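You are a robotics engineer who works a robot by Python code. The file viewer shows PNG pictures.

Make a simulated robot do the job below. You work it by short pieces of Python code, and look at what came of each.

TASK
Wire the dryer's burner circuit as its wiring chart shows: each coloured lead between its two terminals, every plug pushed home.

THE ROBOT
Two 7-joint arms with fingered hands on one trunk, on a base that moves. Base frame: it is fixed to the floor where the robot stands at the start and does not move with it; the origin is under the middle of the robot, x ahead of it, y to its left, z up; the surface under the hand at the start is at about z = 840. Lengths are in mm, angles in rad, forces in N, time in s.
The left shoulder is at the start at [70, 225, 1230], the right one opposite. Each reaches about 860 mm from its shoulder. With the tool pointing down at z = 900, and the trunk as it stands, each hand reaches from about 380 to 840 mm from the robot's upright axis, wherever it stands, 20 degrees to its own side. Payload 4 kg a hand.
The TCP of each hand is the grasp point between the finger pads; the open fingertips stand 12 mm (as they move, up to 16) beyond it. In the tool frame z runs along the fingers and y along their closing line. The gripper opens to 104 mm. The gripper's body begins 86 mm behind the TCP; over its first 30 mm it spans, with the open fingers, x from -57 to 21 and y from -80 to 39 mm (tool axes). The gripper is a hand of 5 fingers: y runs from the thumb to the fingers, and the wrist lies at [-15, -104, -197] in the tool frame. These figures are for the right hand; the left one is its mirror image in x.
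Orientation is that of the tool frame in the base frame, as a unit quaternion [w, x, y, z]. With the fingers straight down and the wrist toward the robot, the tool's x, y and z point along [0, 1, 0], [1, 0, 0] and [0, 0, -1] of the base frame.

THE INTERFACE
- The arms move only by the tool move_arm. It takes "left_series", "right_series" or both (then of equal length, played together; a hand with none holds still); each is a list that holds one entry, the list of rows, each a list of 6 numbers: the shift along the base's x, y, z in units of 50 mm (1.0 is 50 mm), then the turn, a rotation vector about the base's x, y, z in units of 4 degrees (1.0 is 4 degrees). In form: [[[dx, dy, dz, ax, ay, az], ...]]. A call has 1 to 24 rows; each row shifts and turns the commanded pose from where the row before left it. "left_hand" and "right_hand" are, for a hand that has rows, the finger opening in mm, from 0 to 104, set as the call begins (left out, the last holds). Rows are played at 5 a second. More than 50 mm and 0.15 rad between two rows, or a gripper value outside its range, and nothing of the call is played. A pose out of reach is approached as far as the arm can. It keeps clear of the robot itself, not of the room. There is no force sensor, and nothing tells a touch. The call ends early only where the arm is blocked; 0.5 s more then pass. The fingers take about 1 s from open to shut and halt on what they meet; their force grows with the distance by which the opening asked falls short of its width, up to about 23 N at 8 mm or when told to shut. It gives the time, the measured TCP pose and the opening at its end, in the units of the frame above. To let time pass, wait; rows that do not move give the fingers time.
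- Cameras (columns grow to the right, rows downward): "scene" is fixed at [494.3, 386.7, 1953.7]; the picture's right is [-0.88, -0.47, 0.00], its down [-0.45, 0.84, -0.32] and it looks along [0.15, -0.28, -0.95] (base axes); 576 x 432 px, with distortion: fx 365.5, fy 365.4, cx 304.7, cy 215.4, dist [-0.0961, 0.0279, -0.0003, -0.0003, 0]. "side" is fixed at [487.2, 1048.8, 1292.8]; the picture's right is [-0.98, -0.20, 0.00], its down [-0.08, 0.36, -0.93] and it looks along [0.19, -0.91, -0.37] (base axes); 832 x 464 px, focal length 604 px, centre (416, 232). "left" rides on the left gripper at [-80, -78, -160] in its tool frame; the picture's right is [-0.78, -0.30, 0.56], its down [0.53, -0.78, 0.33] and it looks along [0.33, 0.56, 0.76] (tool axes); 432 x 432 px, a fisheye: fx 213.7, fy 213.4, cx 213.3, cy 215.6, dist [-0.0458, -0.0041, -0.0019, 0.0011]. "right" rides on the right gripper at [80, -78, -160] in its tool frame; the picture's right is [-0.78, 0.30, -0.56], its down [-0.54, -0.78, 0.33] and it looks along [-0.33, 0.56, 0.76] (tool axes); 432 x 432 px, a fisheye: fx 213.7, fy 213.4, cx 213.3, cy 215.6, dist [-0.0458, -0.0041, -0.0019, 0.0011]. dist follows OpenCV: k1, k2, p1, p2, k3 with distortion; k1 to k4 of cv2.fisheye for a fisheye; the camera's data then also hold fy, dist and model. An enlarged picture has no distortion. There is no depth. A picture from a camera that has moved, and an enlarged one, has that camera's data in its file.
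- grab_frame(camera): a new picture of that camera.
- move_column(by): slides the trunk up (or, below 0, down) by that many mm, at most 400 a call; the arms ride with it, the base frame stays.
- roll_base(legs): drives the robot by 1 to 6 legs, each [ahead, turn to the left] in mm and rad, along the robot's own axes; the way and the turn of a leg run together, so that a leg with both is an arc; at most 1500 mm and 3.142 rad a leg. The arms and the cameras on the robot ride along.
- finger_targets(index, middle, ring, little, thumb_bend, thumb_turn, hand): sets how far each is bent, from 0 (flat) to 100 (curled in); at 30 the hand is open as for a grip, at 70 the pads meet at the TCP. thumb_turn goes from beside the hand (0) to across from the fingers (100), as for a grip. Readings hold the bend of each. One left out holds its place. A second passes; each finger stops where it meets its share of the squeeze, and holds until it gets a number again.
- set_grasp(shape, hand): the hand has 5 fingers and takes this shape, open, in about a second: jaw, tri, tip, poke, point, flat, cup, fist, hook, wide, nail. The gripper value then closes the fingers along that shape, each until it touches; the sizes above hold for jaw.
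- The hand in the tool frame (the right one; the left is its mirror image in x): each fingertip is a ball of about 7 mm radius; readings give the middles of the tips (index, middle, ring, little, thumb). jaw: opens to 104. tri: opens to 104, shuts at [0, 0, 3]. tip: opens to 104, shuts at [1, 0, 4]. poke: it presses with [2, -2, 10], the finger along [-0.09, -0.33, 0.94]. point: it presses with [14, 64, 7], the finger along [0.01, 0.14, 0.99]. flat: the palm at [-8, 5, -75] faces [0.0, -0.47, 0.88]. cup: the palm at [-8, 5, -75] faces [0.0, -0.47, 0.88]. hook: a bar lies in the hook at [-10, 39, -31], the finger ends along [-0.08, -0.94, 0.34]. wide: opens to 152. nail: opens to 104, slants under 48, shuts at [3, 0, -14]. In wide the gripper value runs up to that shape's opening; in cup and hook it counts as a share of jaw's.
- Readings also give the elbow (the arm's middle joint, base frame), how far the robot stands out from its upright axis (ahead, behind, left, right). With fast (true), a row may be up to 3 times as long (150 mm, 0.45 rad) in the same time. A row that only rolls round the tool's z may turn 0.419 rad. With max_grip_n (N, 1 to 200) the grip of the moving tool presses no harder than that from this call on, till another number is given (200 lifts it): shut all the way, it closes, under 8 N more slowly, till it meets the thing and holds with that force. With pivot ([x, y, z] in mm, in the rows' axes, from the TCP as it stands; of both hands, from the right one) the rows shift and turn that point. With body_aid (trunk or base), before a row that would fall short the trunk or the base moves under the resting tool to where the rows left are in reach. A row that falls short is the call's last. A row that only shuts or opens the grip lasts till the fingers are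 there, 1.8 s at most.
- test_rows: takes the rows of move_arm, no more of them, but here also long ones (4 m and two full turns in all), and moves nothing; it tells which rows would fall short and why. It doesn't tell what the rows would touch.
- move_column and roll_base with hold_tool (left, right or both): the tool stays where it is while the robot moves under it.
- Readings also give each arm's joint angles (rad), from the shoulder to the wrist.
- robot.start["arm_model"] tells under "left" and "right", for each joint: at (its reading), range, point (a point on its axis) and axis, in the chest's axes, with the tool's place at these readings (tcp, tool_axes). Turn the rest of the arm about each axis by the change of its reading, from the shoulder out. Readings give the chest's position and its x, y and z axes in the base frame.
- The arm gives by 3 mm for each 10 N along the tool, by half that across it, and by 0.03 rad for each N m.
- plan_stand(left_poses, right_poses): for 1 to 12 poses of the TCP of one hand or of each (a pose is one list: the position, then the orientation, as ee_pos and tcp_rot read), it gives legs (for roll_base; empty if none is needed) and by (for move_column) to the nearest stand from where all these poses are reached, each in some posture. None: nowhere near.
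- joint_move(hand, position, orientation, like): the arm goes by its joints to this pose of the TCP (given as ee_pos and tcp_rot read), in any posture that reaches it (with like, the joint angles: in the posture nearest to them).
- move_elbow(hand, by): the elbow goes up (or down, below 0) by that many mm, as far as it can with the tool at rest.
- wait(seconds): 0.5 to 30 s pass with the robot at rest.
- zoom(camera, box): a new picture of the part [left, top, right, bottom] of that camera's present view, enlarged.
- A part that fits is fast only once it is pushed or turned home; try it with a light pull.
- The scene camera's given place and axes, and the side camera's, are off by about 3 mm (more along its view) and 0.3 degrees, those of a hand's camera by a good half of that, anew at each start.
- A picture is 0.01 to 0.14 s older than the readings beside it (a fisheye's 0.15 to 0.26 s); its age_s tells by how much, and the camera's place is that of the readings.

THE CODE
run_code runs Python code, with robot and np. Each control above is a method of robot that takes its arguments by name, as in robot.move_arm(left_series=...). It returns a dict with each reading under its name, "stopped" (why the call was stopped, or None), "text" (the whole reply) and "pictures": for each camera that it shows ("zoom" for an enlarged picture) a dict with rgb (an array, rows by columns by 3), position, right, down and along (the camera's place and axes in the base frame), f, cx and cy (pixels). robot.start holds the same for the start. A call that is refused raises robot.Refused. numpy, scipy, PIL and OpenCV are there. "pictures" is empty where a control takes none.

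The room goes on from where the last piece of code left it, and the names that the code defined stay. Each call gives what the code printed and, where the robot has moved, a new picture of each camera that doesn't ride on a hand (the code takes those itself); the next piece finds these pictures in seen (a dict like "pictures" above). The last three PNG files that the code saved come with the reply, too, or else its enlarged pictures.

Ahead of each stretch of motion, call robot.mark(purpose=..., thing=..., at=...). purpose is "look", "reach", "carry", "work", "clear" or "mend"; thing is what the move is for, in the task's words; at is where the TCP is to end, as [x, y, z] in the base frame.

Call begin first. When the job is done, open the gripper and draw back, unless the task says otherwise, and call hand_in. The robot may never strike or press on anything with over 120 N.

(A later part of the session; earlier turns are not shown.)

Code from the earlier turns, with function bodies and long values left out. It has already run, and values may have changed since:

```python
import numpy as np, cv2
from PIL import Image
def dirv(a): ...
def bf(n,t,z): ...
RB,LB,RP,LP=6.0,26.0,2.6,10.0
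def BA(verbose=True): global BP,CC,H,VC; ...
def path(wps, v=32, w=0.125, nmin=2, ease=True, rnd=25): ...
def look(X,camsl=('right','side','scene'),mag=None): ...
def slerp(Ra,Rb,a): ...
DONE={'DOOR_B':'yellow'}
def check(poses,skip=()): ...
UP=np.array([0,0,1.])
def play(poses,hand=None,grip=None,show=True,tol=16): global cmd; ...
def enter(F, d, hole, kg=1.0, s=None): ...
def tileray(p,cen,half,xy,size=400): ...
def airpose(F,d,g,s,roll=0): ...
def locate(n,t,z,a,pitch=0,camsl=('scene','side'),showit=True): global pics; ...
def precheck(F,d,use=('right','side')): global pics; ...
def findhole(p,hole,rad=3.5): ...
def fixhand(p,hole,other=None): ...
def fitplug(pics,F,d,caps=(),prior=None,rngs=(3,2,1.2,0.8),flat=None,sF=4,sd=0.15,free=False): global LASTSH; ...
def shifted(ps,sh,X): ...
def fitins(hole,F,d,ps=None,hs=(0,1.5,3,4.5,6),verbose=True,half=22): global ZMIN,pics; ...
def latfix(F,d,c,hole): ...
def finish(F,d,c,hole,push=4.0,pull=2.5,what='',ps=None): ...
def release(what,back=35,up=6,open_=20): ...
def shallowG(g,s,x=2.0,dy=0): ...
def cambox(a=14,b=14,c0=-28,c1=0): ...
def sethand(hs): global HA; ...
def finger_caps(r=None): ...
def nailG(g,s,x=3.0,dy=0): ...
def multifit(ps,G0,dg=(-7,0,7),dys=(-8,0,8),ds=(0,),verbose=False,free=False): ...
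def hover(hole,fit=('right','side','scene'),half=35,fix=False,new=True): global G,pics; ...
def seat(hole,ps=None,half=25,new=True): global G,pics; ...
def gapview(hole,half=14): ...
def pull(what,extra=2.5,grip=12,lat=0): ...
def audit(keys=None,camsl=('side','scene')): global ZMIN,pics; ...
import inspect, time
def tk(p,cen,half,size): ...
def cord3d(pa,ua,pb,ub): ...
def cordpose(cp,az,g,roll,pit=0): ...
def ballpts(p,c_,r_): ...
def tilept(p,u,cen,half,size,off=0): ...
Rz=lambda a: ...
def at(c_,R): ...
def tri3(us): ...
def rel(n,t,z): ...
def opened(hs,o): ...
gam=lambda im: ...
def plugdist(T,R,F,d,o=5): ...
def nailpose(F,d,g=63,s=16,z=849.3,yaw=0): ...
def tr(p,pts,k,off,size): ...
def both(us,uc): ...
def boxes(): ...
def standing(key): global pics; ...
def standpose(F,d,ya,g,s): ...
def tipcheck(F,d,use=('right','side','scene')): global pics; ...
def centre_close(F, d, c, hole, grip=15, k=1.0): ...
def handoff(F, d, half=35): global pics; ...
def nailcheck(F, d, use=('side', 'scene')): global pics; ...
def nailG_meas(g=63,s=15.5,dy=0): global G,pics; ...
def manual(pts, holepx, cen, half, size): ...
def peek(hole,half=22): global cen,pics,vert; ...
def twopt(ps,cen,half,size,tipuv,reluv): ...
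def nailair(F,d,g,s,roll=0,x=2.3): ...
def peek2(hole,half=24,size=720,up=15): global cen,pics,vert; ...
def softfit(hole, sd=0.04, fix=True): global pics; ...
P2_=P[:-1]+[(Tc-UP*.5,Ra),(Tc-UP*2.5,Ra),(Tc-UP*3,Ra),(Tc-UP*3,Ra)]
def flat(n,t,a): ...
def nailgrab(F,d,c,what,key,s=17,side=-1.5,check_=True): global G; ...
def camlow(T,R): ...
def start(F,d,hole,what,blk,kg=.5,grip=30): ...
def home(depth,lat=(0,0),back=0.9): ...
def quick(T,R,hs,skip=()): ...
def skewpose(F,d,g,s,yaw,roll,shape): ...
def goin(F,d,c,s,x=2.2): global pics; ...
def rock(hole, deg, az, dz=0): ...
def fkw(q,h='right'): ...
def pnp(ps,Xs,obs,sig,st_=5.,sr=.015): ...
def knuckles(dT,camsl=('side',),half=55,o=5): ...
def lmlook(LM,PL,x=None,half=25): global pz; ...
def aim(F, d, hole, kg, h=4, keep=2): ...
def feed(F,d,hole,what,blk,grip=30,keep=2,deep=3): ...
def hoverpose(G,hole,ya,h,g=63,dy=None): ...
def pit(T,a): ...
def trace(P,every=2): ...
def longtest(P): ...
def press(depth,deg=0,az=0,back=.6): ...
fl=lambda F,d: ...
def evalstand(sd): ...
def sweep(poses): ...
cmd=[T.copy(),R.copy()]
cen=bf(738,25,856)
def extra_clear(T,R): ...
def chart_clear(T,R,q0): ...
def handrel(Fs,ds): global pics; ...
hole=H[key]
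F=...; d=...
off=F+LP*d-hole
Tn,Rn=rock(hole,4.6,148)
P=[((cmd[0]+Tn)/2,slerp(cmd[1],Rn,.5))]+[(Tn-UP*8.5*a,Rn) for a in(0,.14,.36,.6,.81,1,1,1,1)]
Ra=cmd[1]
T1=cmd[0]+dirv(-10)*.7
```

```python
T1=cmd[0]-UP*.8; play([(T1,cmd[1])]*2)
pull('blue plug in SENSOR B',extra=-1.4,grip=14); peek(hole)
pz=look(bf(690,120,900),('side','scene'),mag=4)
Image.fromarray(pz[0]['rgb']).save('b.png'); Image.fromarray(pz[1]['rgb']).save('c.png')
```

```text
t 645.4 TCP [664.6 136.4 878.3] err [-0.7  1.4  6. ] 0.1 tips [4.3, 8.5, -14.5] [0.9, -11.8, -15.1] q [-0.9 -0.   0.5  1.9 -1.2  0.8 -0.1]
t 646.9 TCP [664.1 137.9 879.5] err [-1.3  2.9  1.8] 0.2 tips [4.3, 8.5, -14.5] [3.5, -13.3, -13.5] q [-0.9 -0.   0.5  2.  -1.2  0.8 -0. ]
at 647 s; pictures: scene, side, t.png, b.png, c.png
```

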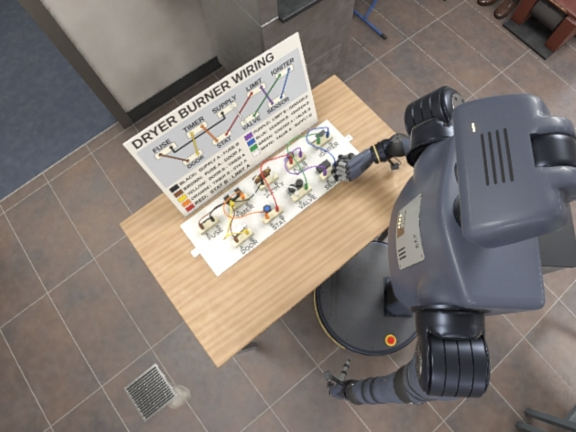

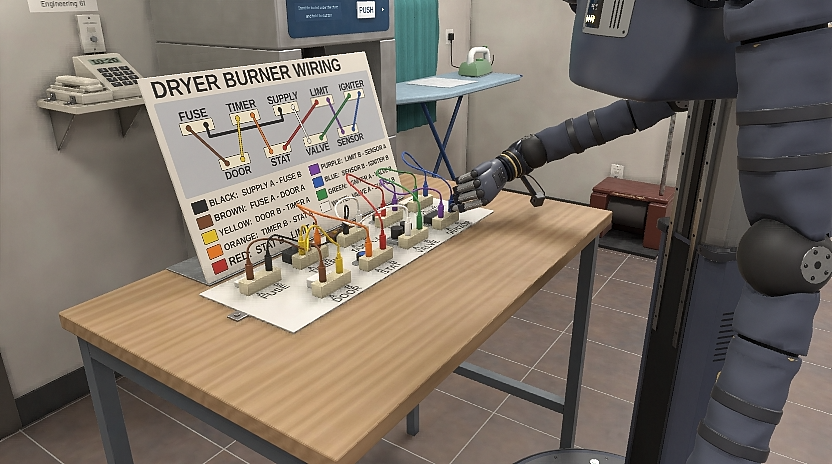

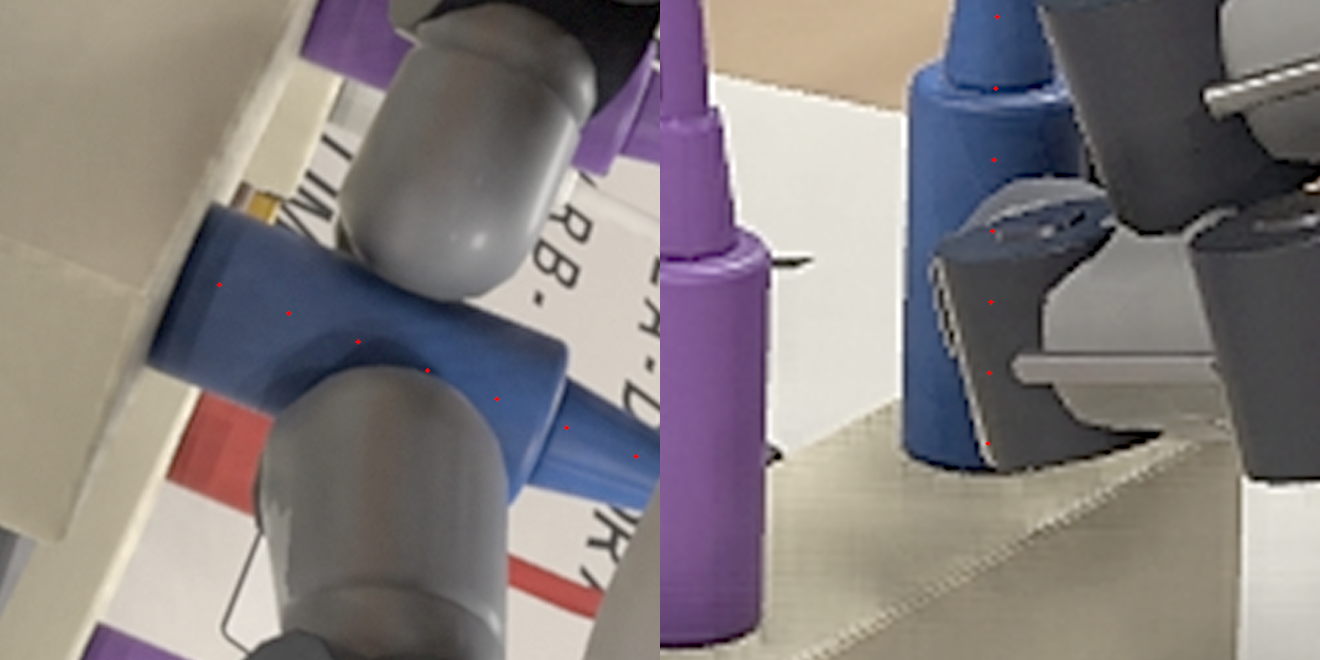

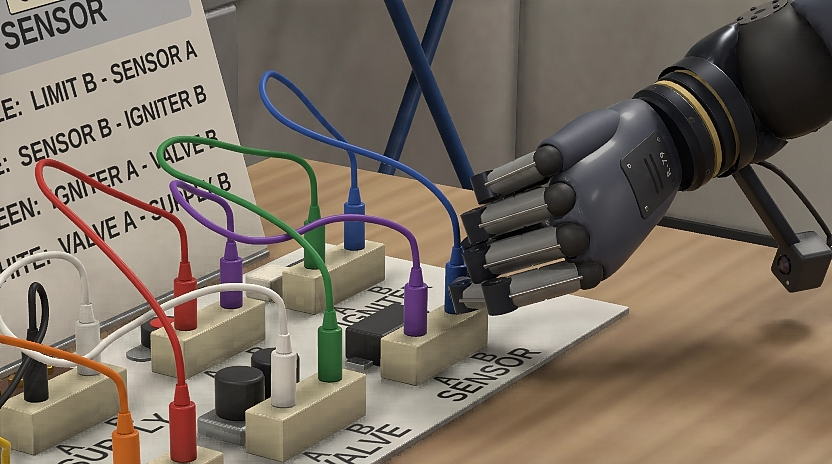

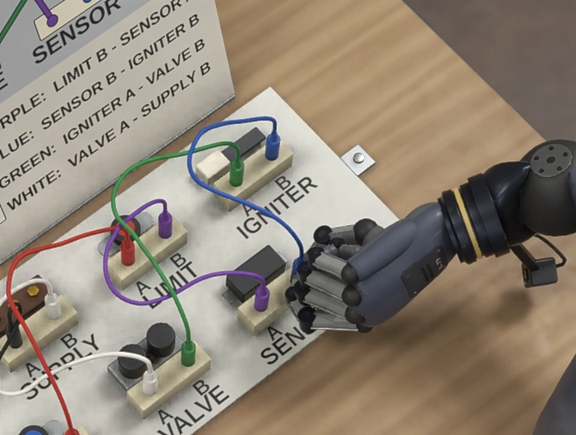

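```python
DONE['SENSOR_B']=1
Tr=release('blue plug in SENSOR B',back=42,up=12,open_=18)
R0=cmd[1].copy(); P1=path([(cmd[0]-R0[:,2]*15+UP*2,R0),(Tr,R0),(bf(612,92,935),R0)],v=18,rnd=8); P1=P1[:-1]
check(P1,skip=['SENSOR','plug SENSOR_B']); play(P1)
Rend=slerp(R0,nailpose(bf(600,0,847),dirv(190),62.5,17,849.3,-8)[1],.25)
P2_=path([(bf(590,20,1000),Rend)],v=28); check(P2_); robot.mark(purpose='clear',thing='the wired board',at=list(P2_[-1][0])); play(P2_,hand=104,grip=200); time.sleep(.6)
audit(); print(len(DONE),sorted(set(H)-set(DONE)))
```

```text
t 647.8 TCP [664.5 137.  881.2] err [-0.2  0.3  1.7] 0.2 tips [3.4, 15.5, -13.6] [2.5, -17.0, -14.4] q [-0.9 -0.   0.5  2.  -1.2  0.8 -0. ]
rows 6 ik 0.0 margin 0.05 | plug SENSOR_A:17(idip,0), table:19(cam,0), SENSORc:27(ttip,0), VALVE:76(idip,0)
t 649.6 TCP [614.3  96.8 932.6] err [-0.1  1.1  1.1] 0.2 tips [2.9, 16.4, -13.2] [2.5, -17.0, -14.4] q [-1.2 -0.1  0.5  2.1 -1.1  0.8 -0.1]
rows 6 ik 0.0 margin 0.05 | plug SENSOR_B:70(itip,0), table:83(cam,0), SENSOR:87(itip,0), plug SENSOR_A:91(idip,0)
right hand would fall short: row 4, 5, 6 (row 4: the arm would meet the robot's body; short by 16.0 mm and 0.07 rad; another posture of the arm reaches the last pose; with body_aid the robot looks for a place from which the rows are in reach)
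right fingertips at the last pose, as now bent (base frame): [[542.0, -188.0, 1009.0], [527.0, -210.0, 1041.0], [533.0, -214.0, 1059.0], [537.0, -216.0, 1071.0], [541.0, -222.0, 1009.0]]
Traceback (most recent call last):
  File "code345", line 6, in <module>
    P2_=path([(bf(590,20,1000),Rend)],v=28); check(P2_); robot.mark(purpose='clear',thing='the wired board',at=list(P2_[-1][0])); play(P2_,hand=104,grip=200); time.sleep(.6)
                                             ~~~~~^^^^^
  File "code57", line 39, in check
    if not t.startswith('every row'): print(t[:500]); raise RuntimeError('reach')
                                                      ^^^^^^^^^^^^^^^^^^^^^^^^^^^
RuntimeError: reach
at 650 s; pictures: scene, side
```

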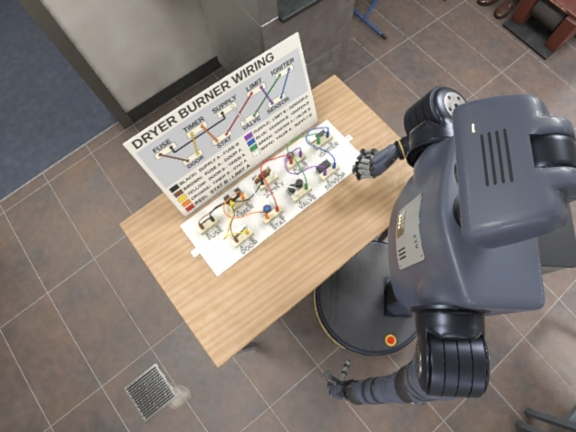

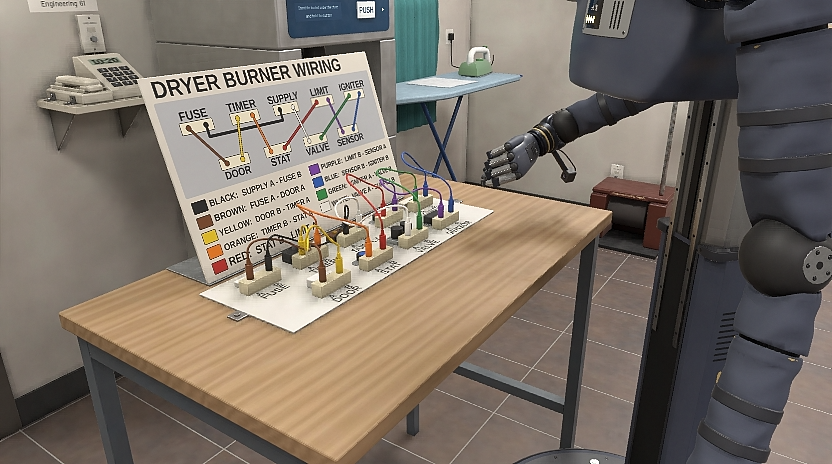

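```python
audit(); print(len(DONE),sorted(set(H)-set(DONE)))
R0=cmd[1].copy(); Rend=slerp(R0,nailpose(bf(600,0,847),dirv(200),62.5,17,849.3,-8)[1],.4)
P2_=path([(bf(640,-50,1000),Rend)],v=30); check(P2_); trace(P2_,2)
```

```text
DOOR_B front-hole [-0.01 -0.05 -0.42] tilt(n,t) [0.2 0.2] sh [0. 0.] scores [(82, -0.4), (82, -0.4)]
FUSE_A front-hole [ 0.19 -0.28 -0.4 ] tilt(n,t) [ 1.  -0.5] sh [0. 0.] scores [(81, -0.4), (80, -0.4)]
DOOR_A front-hole [ 0.03  0.02 -0.26] tilt(n,t) [0.2 1.2] sh [0. 0.] scores [(85, -0.3), (85, -0.3)]
SUPPLY_A front-hole [ 0.08 -0.06 -0.26] tilt(n,t) [-0.4  0.5] sh [0. 0.] scores [(52, -0.3), (52, -0.3)]
FUSE_B front-hole [ 0.04 -0.12 -0.37] tilt(n,t) [-0.3 -0.7] sh [0. 0.] scores [(81, -0.4), (81, -0.4)]
TIMER_A front-hole [ 0.04 -0.17 -0.34] tilt(n,t) [-0.2  0.6] sh [0. 0.] scores [(53, -0.3), (53, -0.3)]
TIMER_B front-hole [ 0.27 -0.23 -0.49] tilt(n,t) [-0.3  0.2] sh [0. 0.] scores [(80, -0.5), (79, -0.5)]
STAT_A front-hole [ 0.04 -0.08 -0.01] tilt(n,t) [ 2.1 -1.2] sh [0. 0.] scores [(79, -0.0), (78, 0.0)]
SUPPLY_B front-hole [-0.02 -0.   -0.06] tilt(n,t) [ 1.9 -1.2] sh [0. 0.] scores [(46, -0.1), (46, -0.1)]
VALVE_A front-hole [-0.11 -0.07 -0.27] tilt(n,t) [ 0.6 -2.3] sh [0. 0.] scores [(55, -0.3), (54, -0.3)]
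LIMIT_A front-hole [ 0.09 -0.32 -0.17] tilt(n,t) [-0.8 -0. ] sh [0. 0.] scores [(70, -0.2), (70, -0.2)]
STAT_B front-hole [ 0.11 -0.17 -0.19] tilt(n,t) [ 1.1 -1.3] sh [0. 0.] scores [(87, -0.2), (86, -0.2)]
LIMIT_B front-hole [ 0.11 -0.07 -0.09] tilt(n,t) [-0.9 -0. ] sh [0. 0.] scores [(74, -0.1), (74, -0.1)]
SENSOR_A front-hole [ 0.1  -0.31 -0.12] tilt(n,t) [-1.2  1.4] sh [0. 0.] scores [(79, -0.1), (79, -0.1)]
IGNITER_A front-hole [ 0.1  -0.25 -0.02] tilt(n,t) [-0.9  0.7] sh [0. 0.] scores [(65, -0.0), (64, -0.1)]
VALVE_B front-hole [ 0.21 -0.28 -0.15] tilt(n,t) [ 0.8 -0.7] sh [0. 0.] scores [(85, -0.2), (85, -0.1)]
IGNITER_B front-hole [ 0.06 -0.15 -0.11] tilt(n,t) [-0.7  0.9] sh [0. 0.] scores [(73, -0.1), (73, -0.1)]
SENSOR_B front-hole [ 0.1   0.01 -0.06] tilt(n,t) [-0.7  1. ] sh [0. 0.] scores [(82, -0.1), (81, -0.1)]
18 []
rows 7 ik 0.0 margin 0.07 | plug SENSOR_B:68(itip,0), SENSOR:85(itip,0), table:85(cam,0), plug SENSOR_A:90(idip,0)
0 [617.  82. 938.] [-1.1 -0.2  0.7  2.1 -1.2  1.   0.1] 0.07 0 83.2
2 [626.  30. 962.] [-0.9 -0.2  1.1  2.2 -1.4  1.3  0.5] 0.17 0 148.2
4 [635. -22. 987.] [-0.9 -0.1  1.3  2.2 -1.4  1.6  0.9] 0.27 0 212.3
6 [ 640.  -50. 1000.] [-0.9  0.   1.3  2.1 -1.4  1.7  1. ] 0.25 0 244.9
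at 650 s; pictures: scene, side, t.png
```

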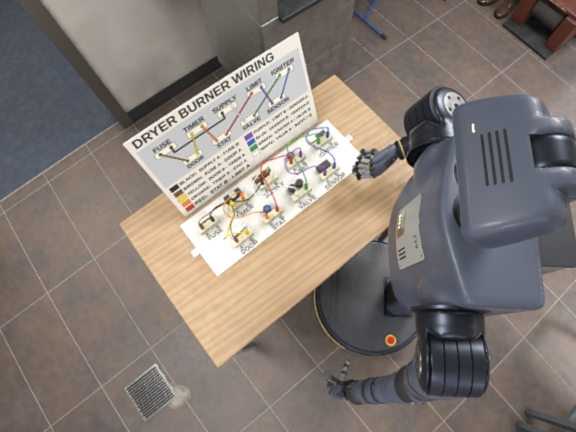

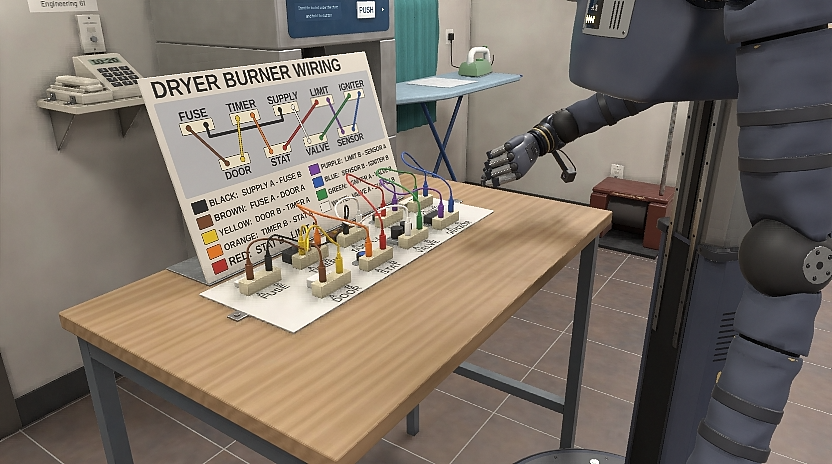

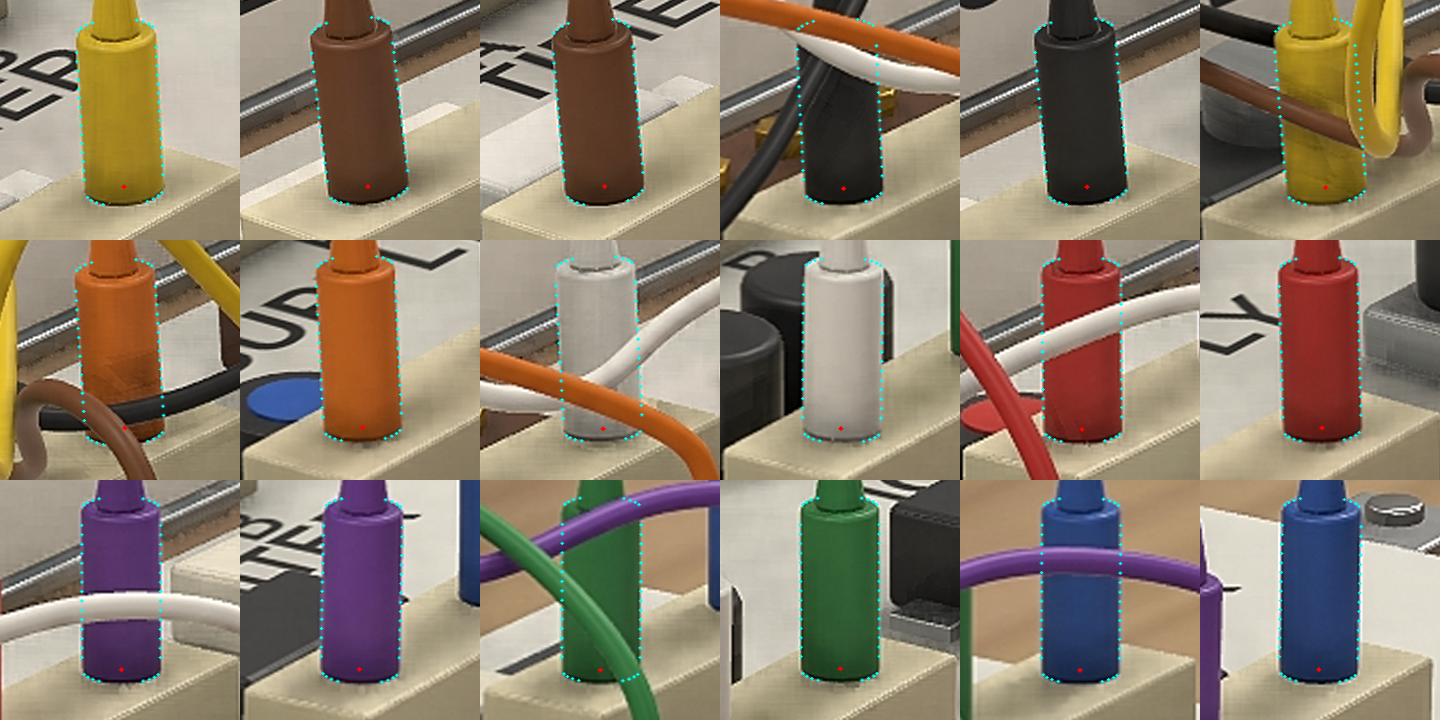

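```python
robot.mark(purpose='clear',thing='the wired board',at=[float(v) for v in P2_[-1][0]])
r_=play(P2_,hand=104,grip=200)
try:
    print(r_['stopped'], r_['text'][:800])
except Exception as e:
    print('ret',type(r_),e)
```

```text
t 651.4 TCP [ 639.6  -49.1 1001.1] err [-0.4  0.9  1.1] 0.1 tips [-0.1, 58.1, 2.7] [-0.2, -58.8, 1.5] q [-1.2  0.1  1.2  2.1 -1.3  1.4  1. ]
None time_s: 651.4
left_ee_pos: [313.9, 439.9, 509.3]
left_tcp_rot: [0.071, 0.041, 0.959, -0.272]
left_finger_gap: 103.5
left_shape: jaw
left_bend: [30.0, 30.0, 30.0, 30.0, 30.0, 97.0]
left_fingertips: [[-5.4, 57.9, 2.6], [11.3, 59.1, 4.0], [27.6, 60.5, -1.5], [43.4, 57.0, -19.5], [-0.4, -59.3, 1.8]]
left_joint angles: [-0.159, 0.216, 0.014, 0.513, 0.874, -0.253, 0.311]
left_elbow: [209.9, 359.6, 1016.7]
right_ee_pos: [572.8, -288.9, 1001.1]
right_tcp_rot: [0.249, 0.015, 0.968, 0.012]
right_finger_gap: 104.0
right_shape: nail
right_bend: [31.0, 93.0, 95.0, 96.0, 30.0, 97.0]
right_fingertips: [[-0.1, 58.1, 2.7], [-9.3, -4.4, -46.9], [-25.1, -7.1, -55.8], [-36.7, -7.5, -61.7], [-0.2, -58.8, 1.5]]
right_joint angles: [-1.171, 0.11, 1.175, 2.149, -1.276, 1.375, 0.963]
right_elbow: [207.0, -271.6, 1
at 651 s; pictures: scene, side
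```

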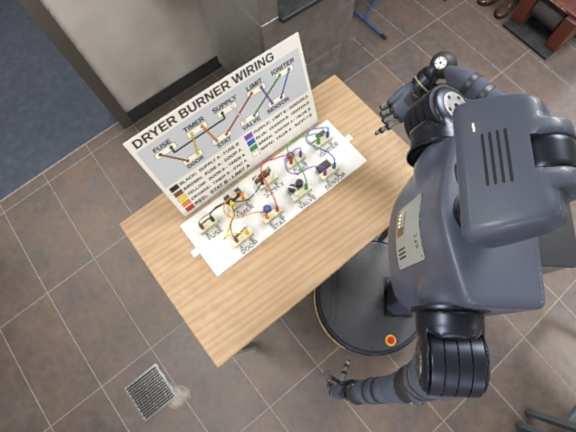

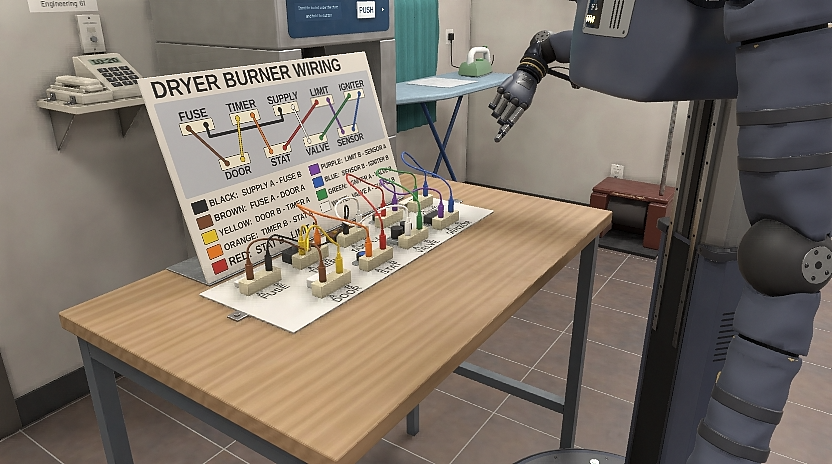

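```python
try:
    audit()
except Exception as e:
    print('audit err',e)
from PIL import Image
z1=robot.zoom(camera='side',box=[190,140,500,340])['pictures']['zoom']['rgb']
z2=robot.zoom(camera='scene',box=[180,105,380,280])['pictures']['zoom']['rgb']
z3=robot.zoom(camera='scene',box=[115,30,335,225])['pictures']['zoom']['rgb']
Image.fromarray(np.asarray(z1,dtype=np.uint8)).save('fin1.png')
Image.fromarray(np.asarray(z2,dtype=np.uint8)).save('fin2.png')
Image.fromarray(np.asarray(z3,dtype=np.uint8)).save('fin3.png')
```

```text
DOOR_B front-hole [-0.01 -0.05 -0.43] tilt(n,t) [0.1 0.2] sh [0. 0.] scores [(81, -0.4), (81, -0.4)]
FUSE_A front-hole [ 0.2  -0.3  -0.38] tilt(n,t) [ 0.9 -0.3] sh [0. 0.] scores [(80, -0.4), (79, -0.4)]
DOOR_A front-hole [ 0.02  0.02 -0.27] tilt(n,t) [0.2 1.2] sh [0. 0.] scores [(85, -0.3), (85, -0.3)]
SUPPLY_A front-hole [ 0.08 -0.06 -0.25] tilt(n,t) [-0.4  0.6] sh [0. 0.] scores [(52, -0.3), (52, -0.2)]
FUSE_B front-hole [ 0.05 -0.13 -0.36] tilt(n,t) [-0.4 -0.5] sh [0. 0.] scores [(80, -0.4), (80, -0.4)]
TIMER_A front-hole [ 0.06 -0.15 -0.34] tilt(n,t) [-0.3  0.6] sh [0. 0.] scores [(52, -0.3), (52, -0.3)]
TIMER_B front-hole [ 0.23 -0.23 -0.44] tilt(n,t) [-0.3  0.3] sh [0. 0.] scores [(79, -0.4), (78, -0.4)]
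STAT_A front-hole [ 0.04 -0.07 -0.01] tilt(n,t) [ 2.1 -1.2] sh [0. 0.] scores [(79, -0.0), (78, 0.0)]
SUPPLY_B front-hole [-0.05 -0.01 -0.17] tilt(n,t) [ 2.3 -1.4] sh [0. 0.] scores [(45, -0.2), (43, -0.2)]
VALVE_A front-hole [-0.11 -0.09 -0.26] tilt(n,t) [ 0.5 -2.2] sh [0. 0.] scores [(55, -0.3), (54, -0.3)]
LIMIT_A front-hole [ 0.09 -0.31 -0.17] tilt(n,t) [-0.9  0. ] sh [0. 0.] scores [(70, -0.2), (70, -0.2)]
STAT_B front-hole [ 0.1  -0.16 -0.18] tilt(n,t) [ 1.1 -1.2] sh [0. 0.] scores [(87, -0.2), (86, -0.2)]
LIMIT_B front-hole [ 0.09 -0.09 -0.06] tilt(n,t) [-1.   0.2] sh [0. 0.] scores [(74, -0.1), (74, -0.1)]
SENSOR_A front-hole [ 0.06 -0.19 -0.12] tilt(n,t) [-1.   0.9] sh [0. 0.] scores [(80, -0.1), (79, -0.1)]
IGNITER_A front-hole [ 0.13 -0.26 -0.14] tilt(n,t) [-0.7  0.4] sh [0. 0.] scores [(64, -0.1), (64, -0.1)]
VALVE_B front-hole [ 0.22 -0.31 -0.16] tilt(n,t) [ 0.9 -0.8] sh [0. 0.] scores [(85, -0.2), (84, -0.1)]
IGNITER_B front-hole [ 0.06 -0.15 -0.12] tilt(n,t) [-0.7  1. ] sh [0. 0.] scores [(73, -0.1), (73, -0.1)]
SENSOR_B front-hole [ 0.11 -0.01 -0.08] tilt(n,t) [-0.7  1. ] sh [0. 0.] scores [(82, -0.1), (81, -0.1)]
at 651 s; pictures: fin1.png, fin2.png, fin3.png
```

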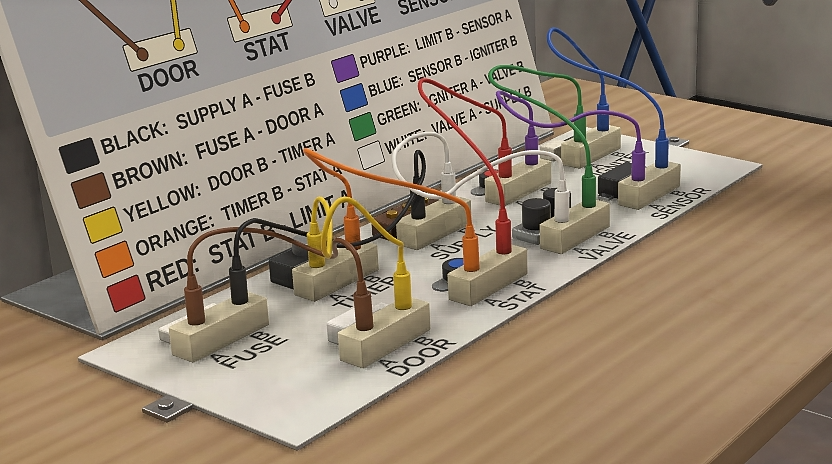

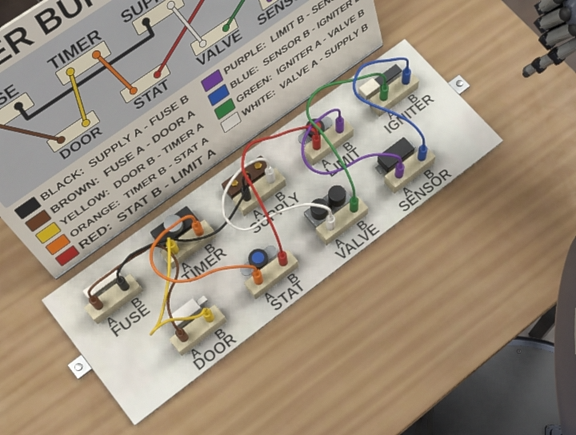

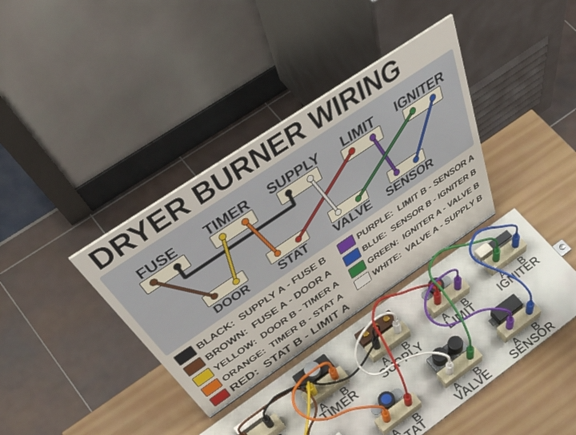

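Request:
hand_in()

```text
Handed in.
```

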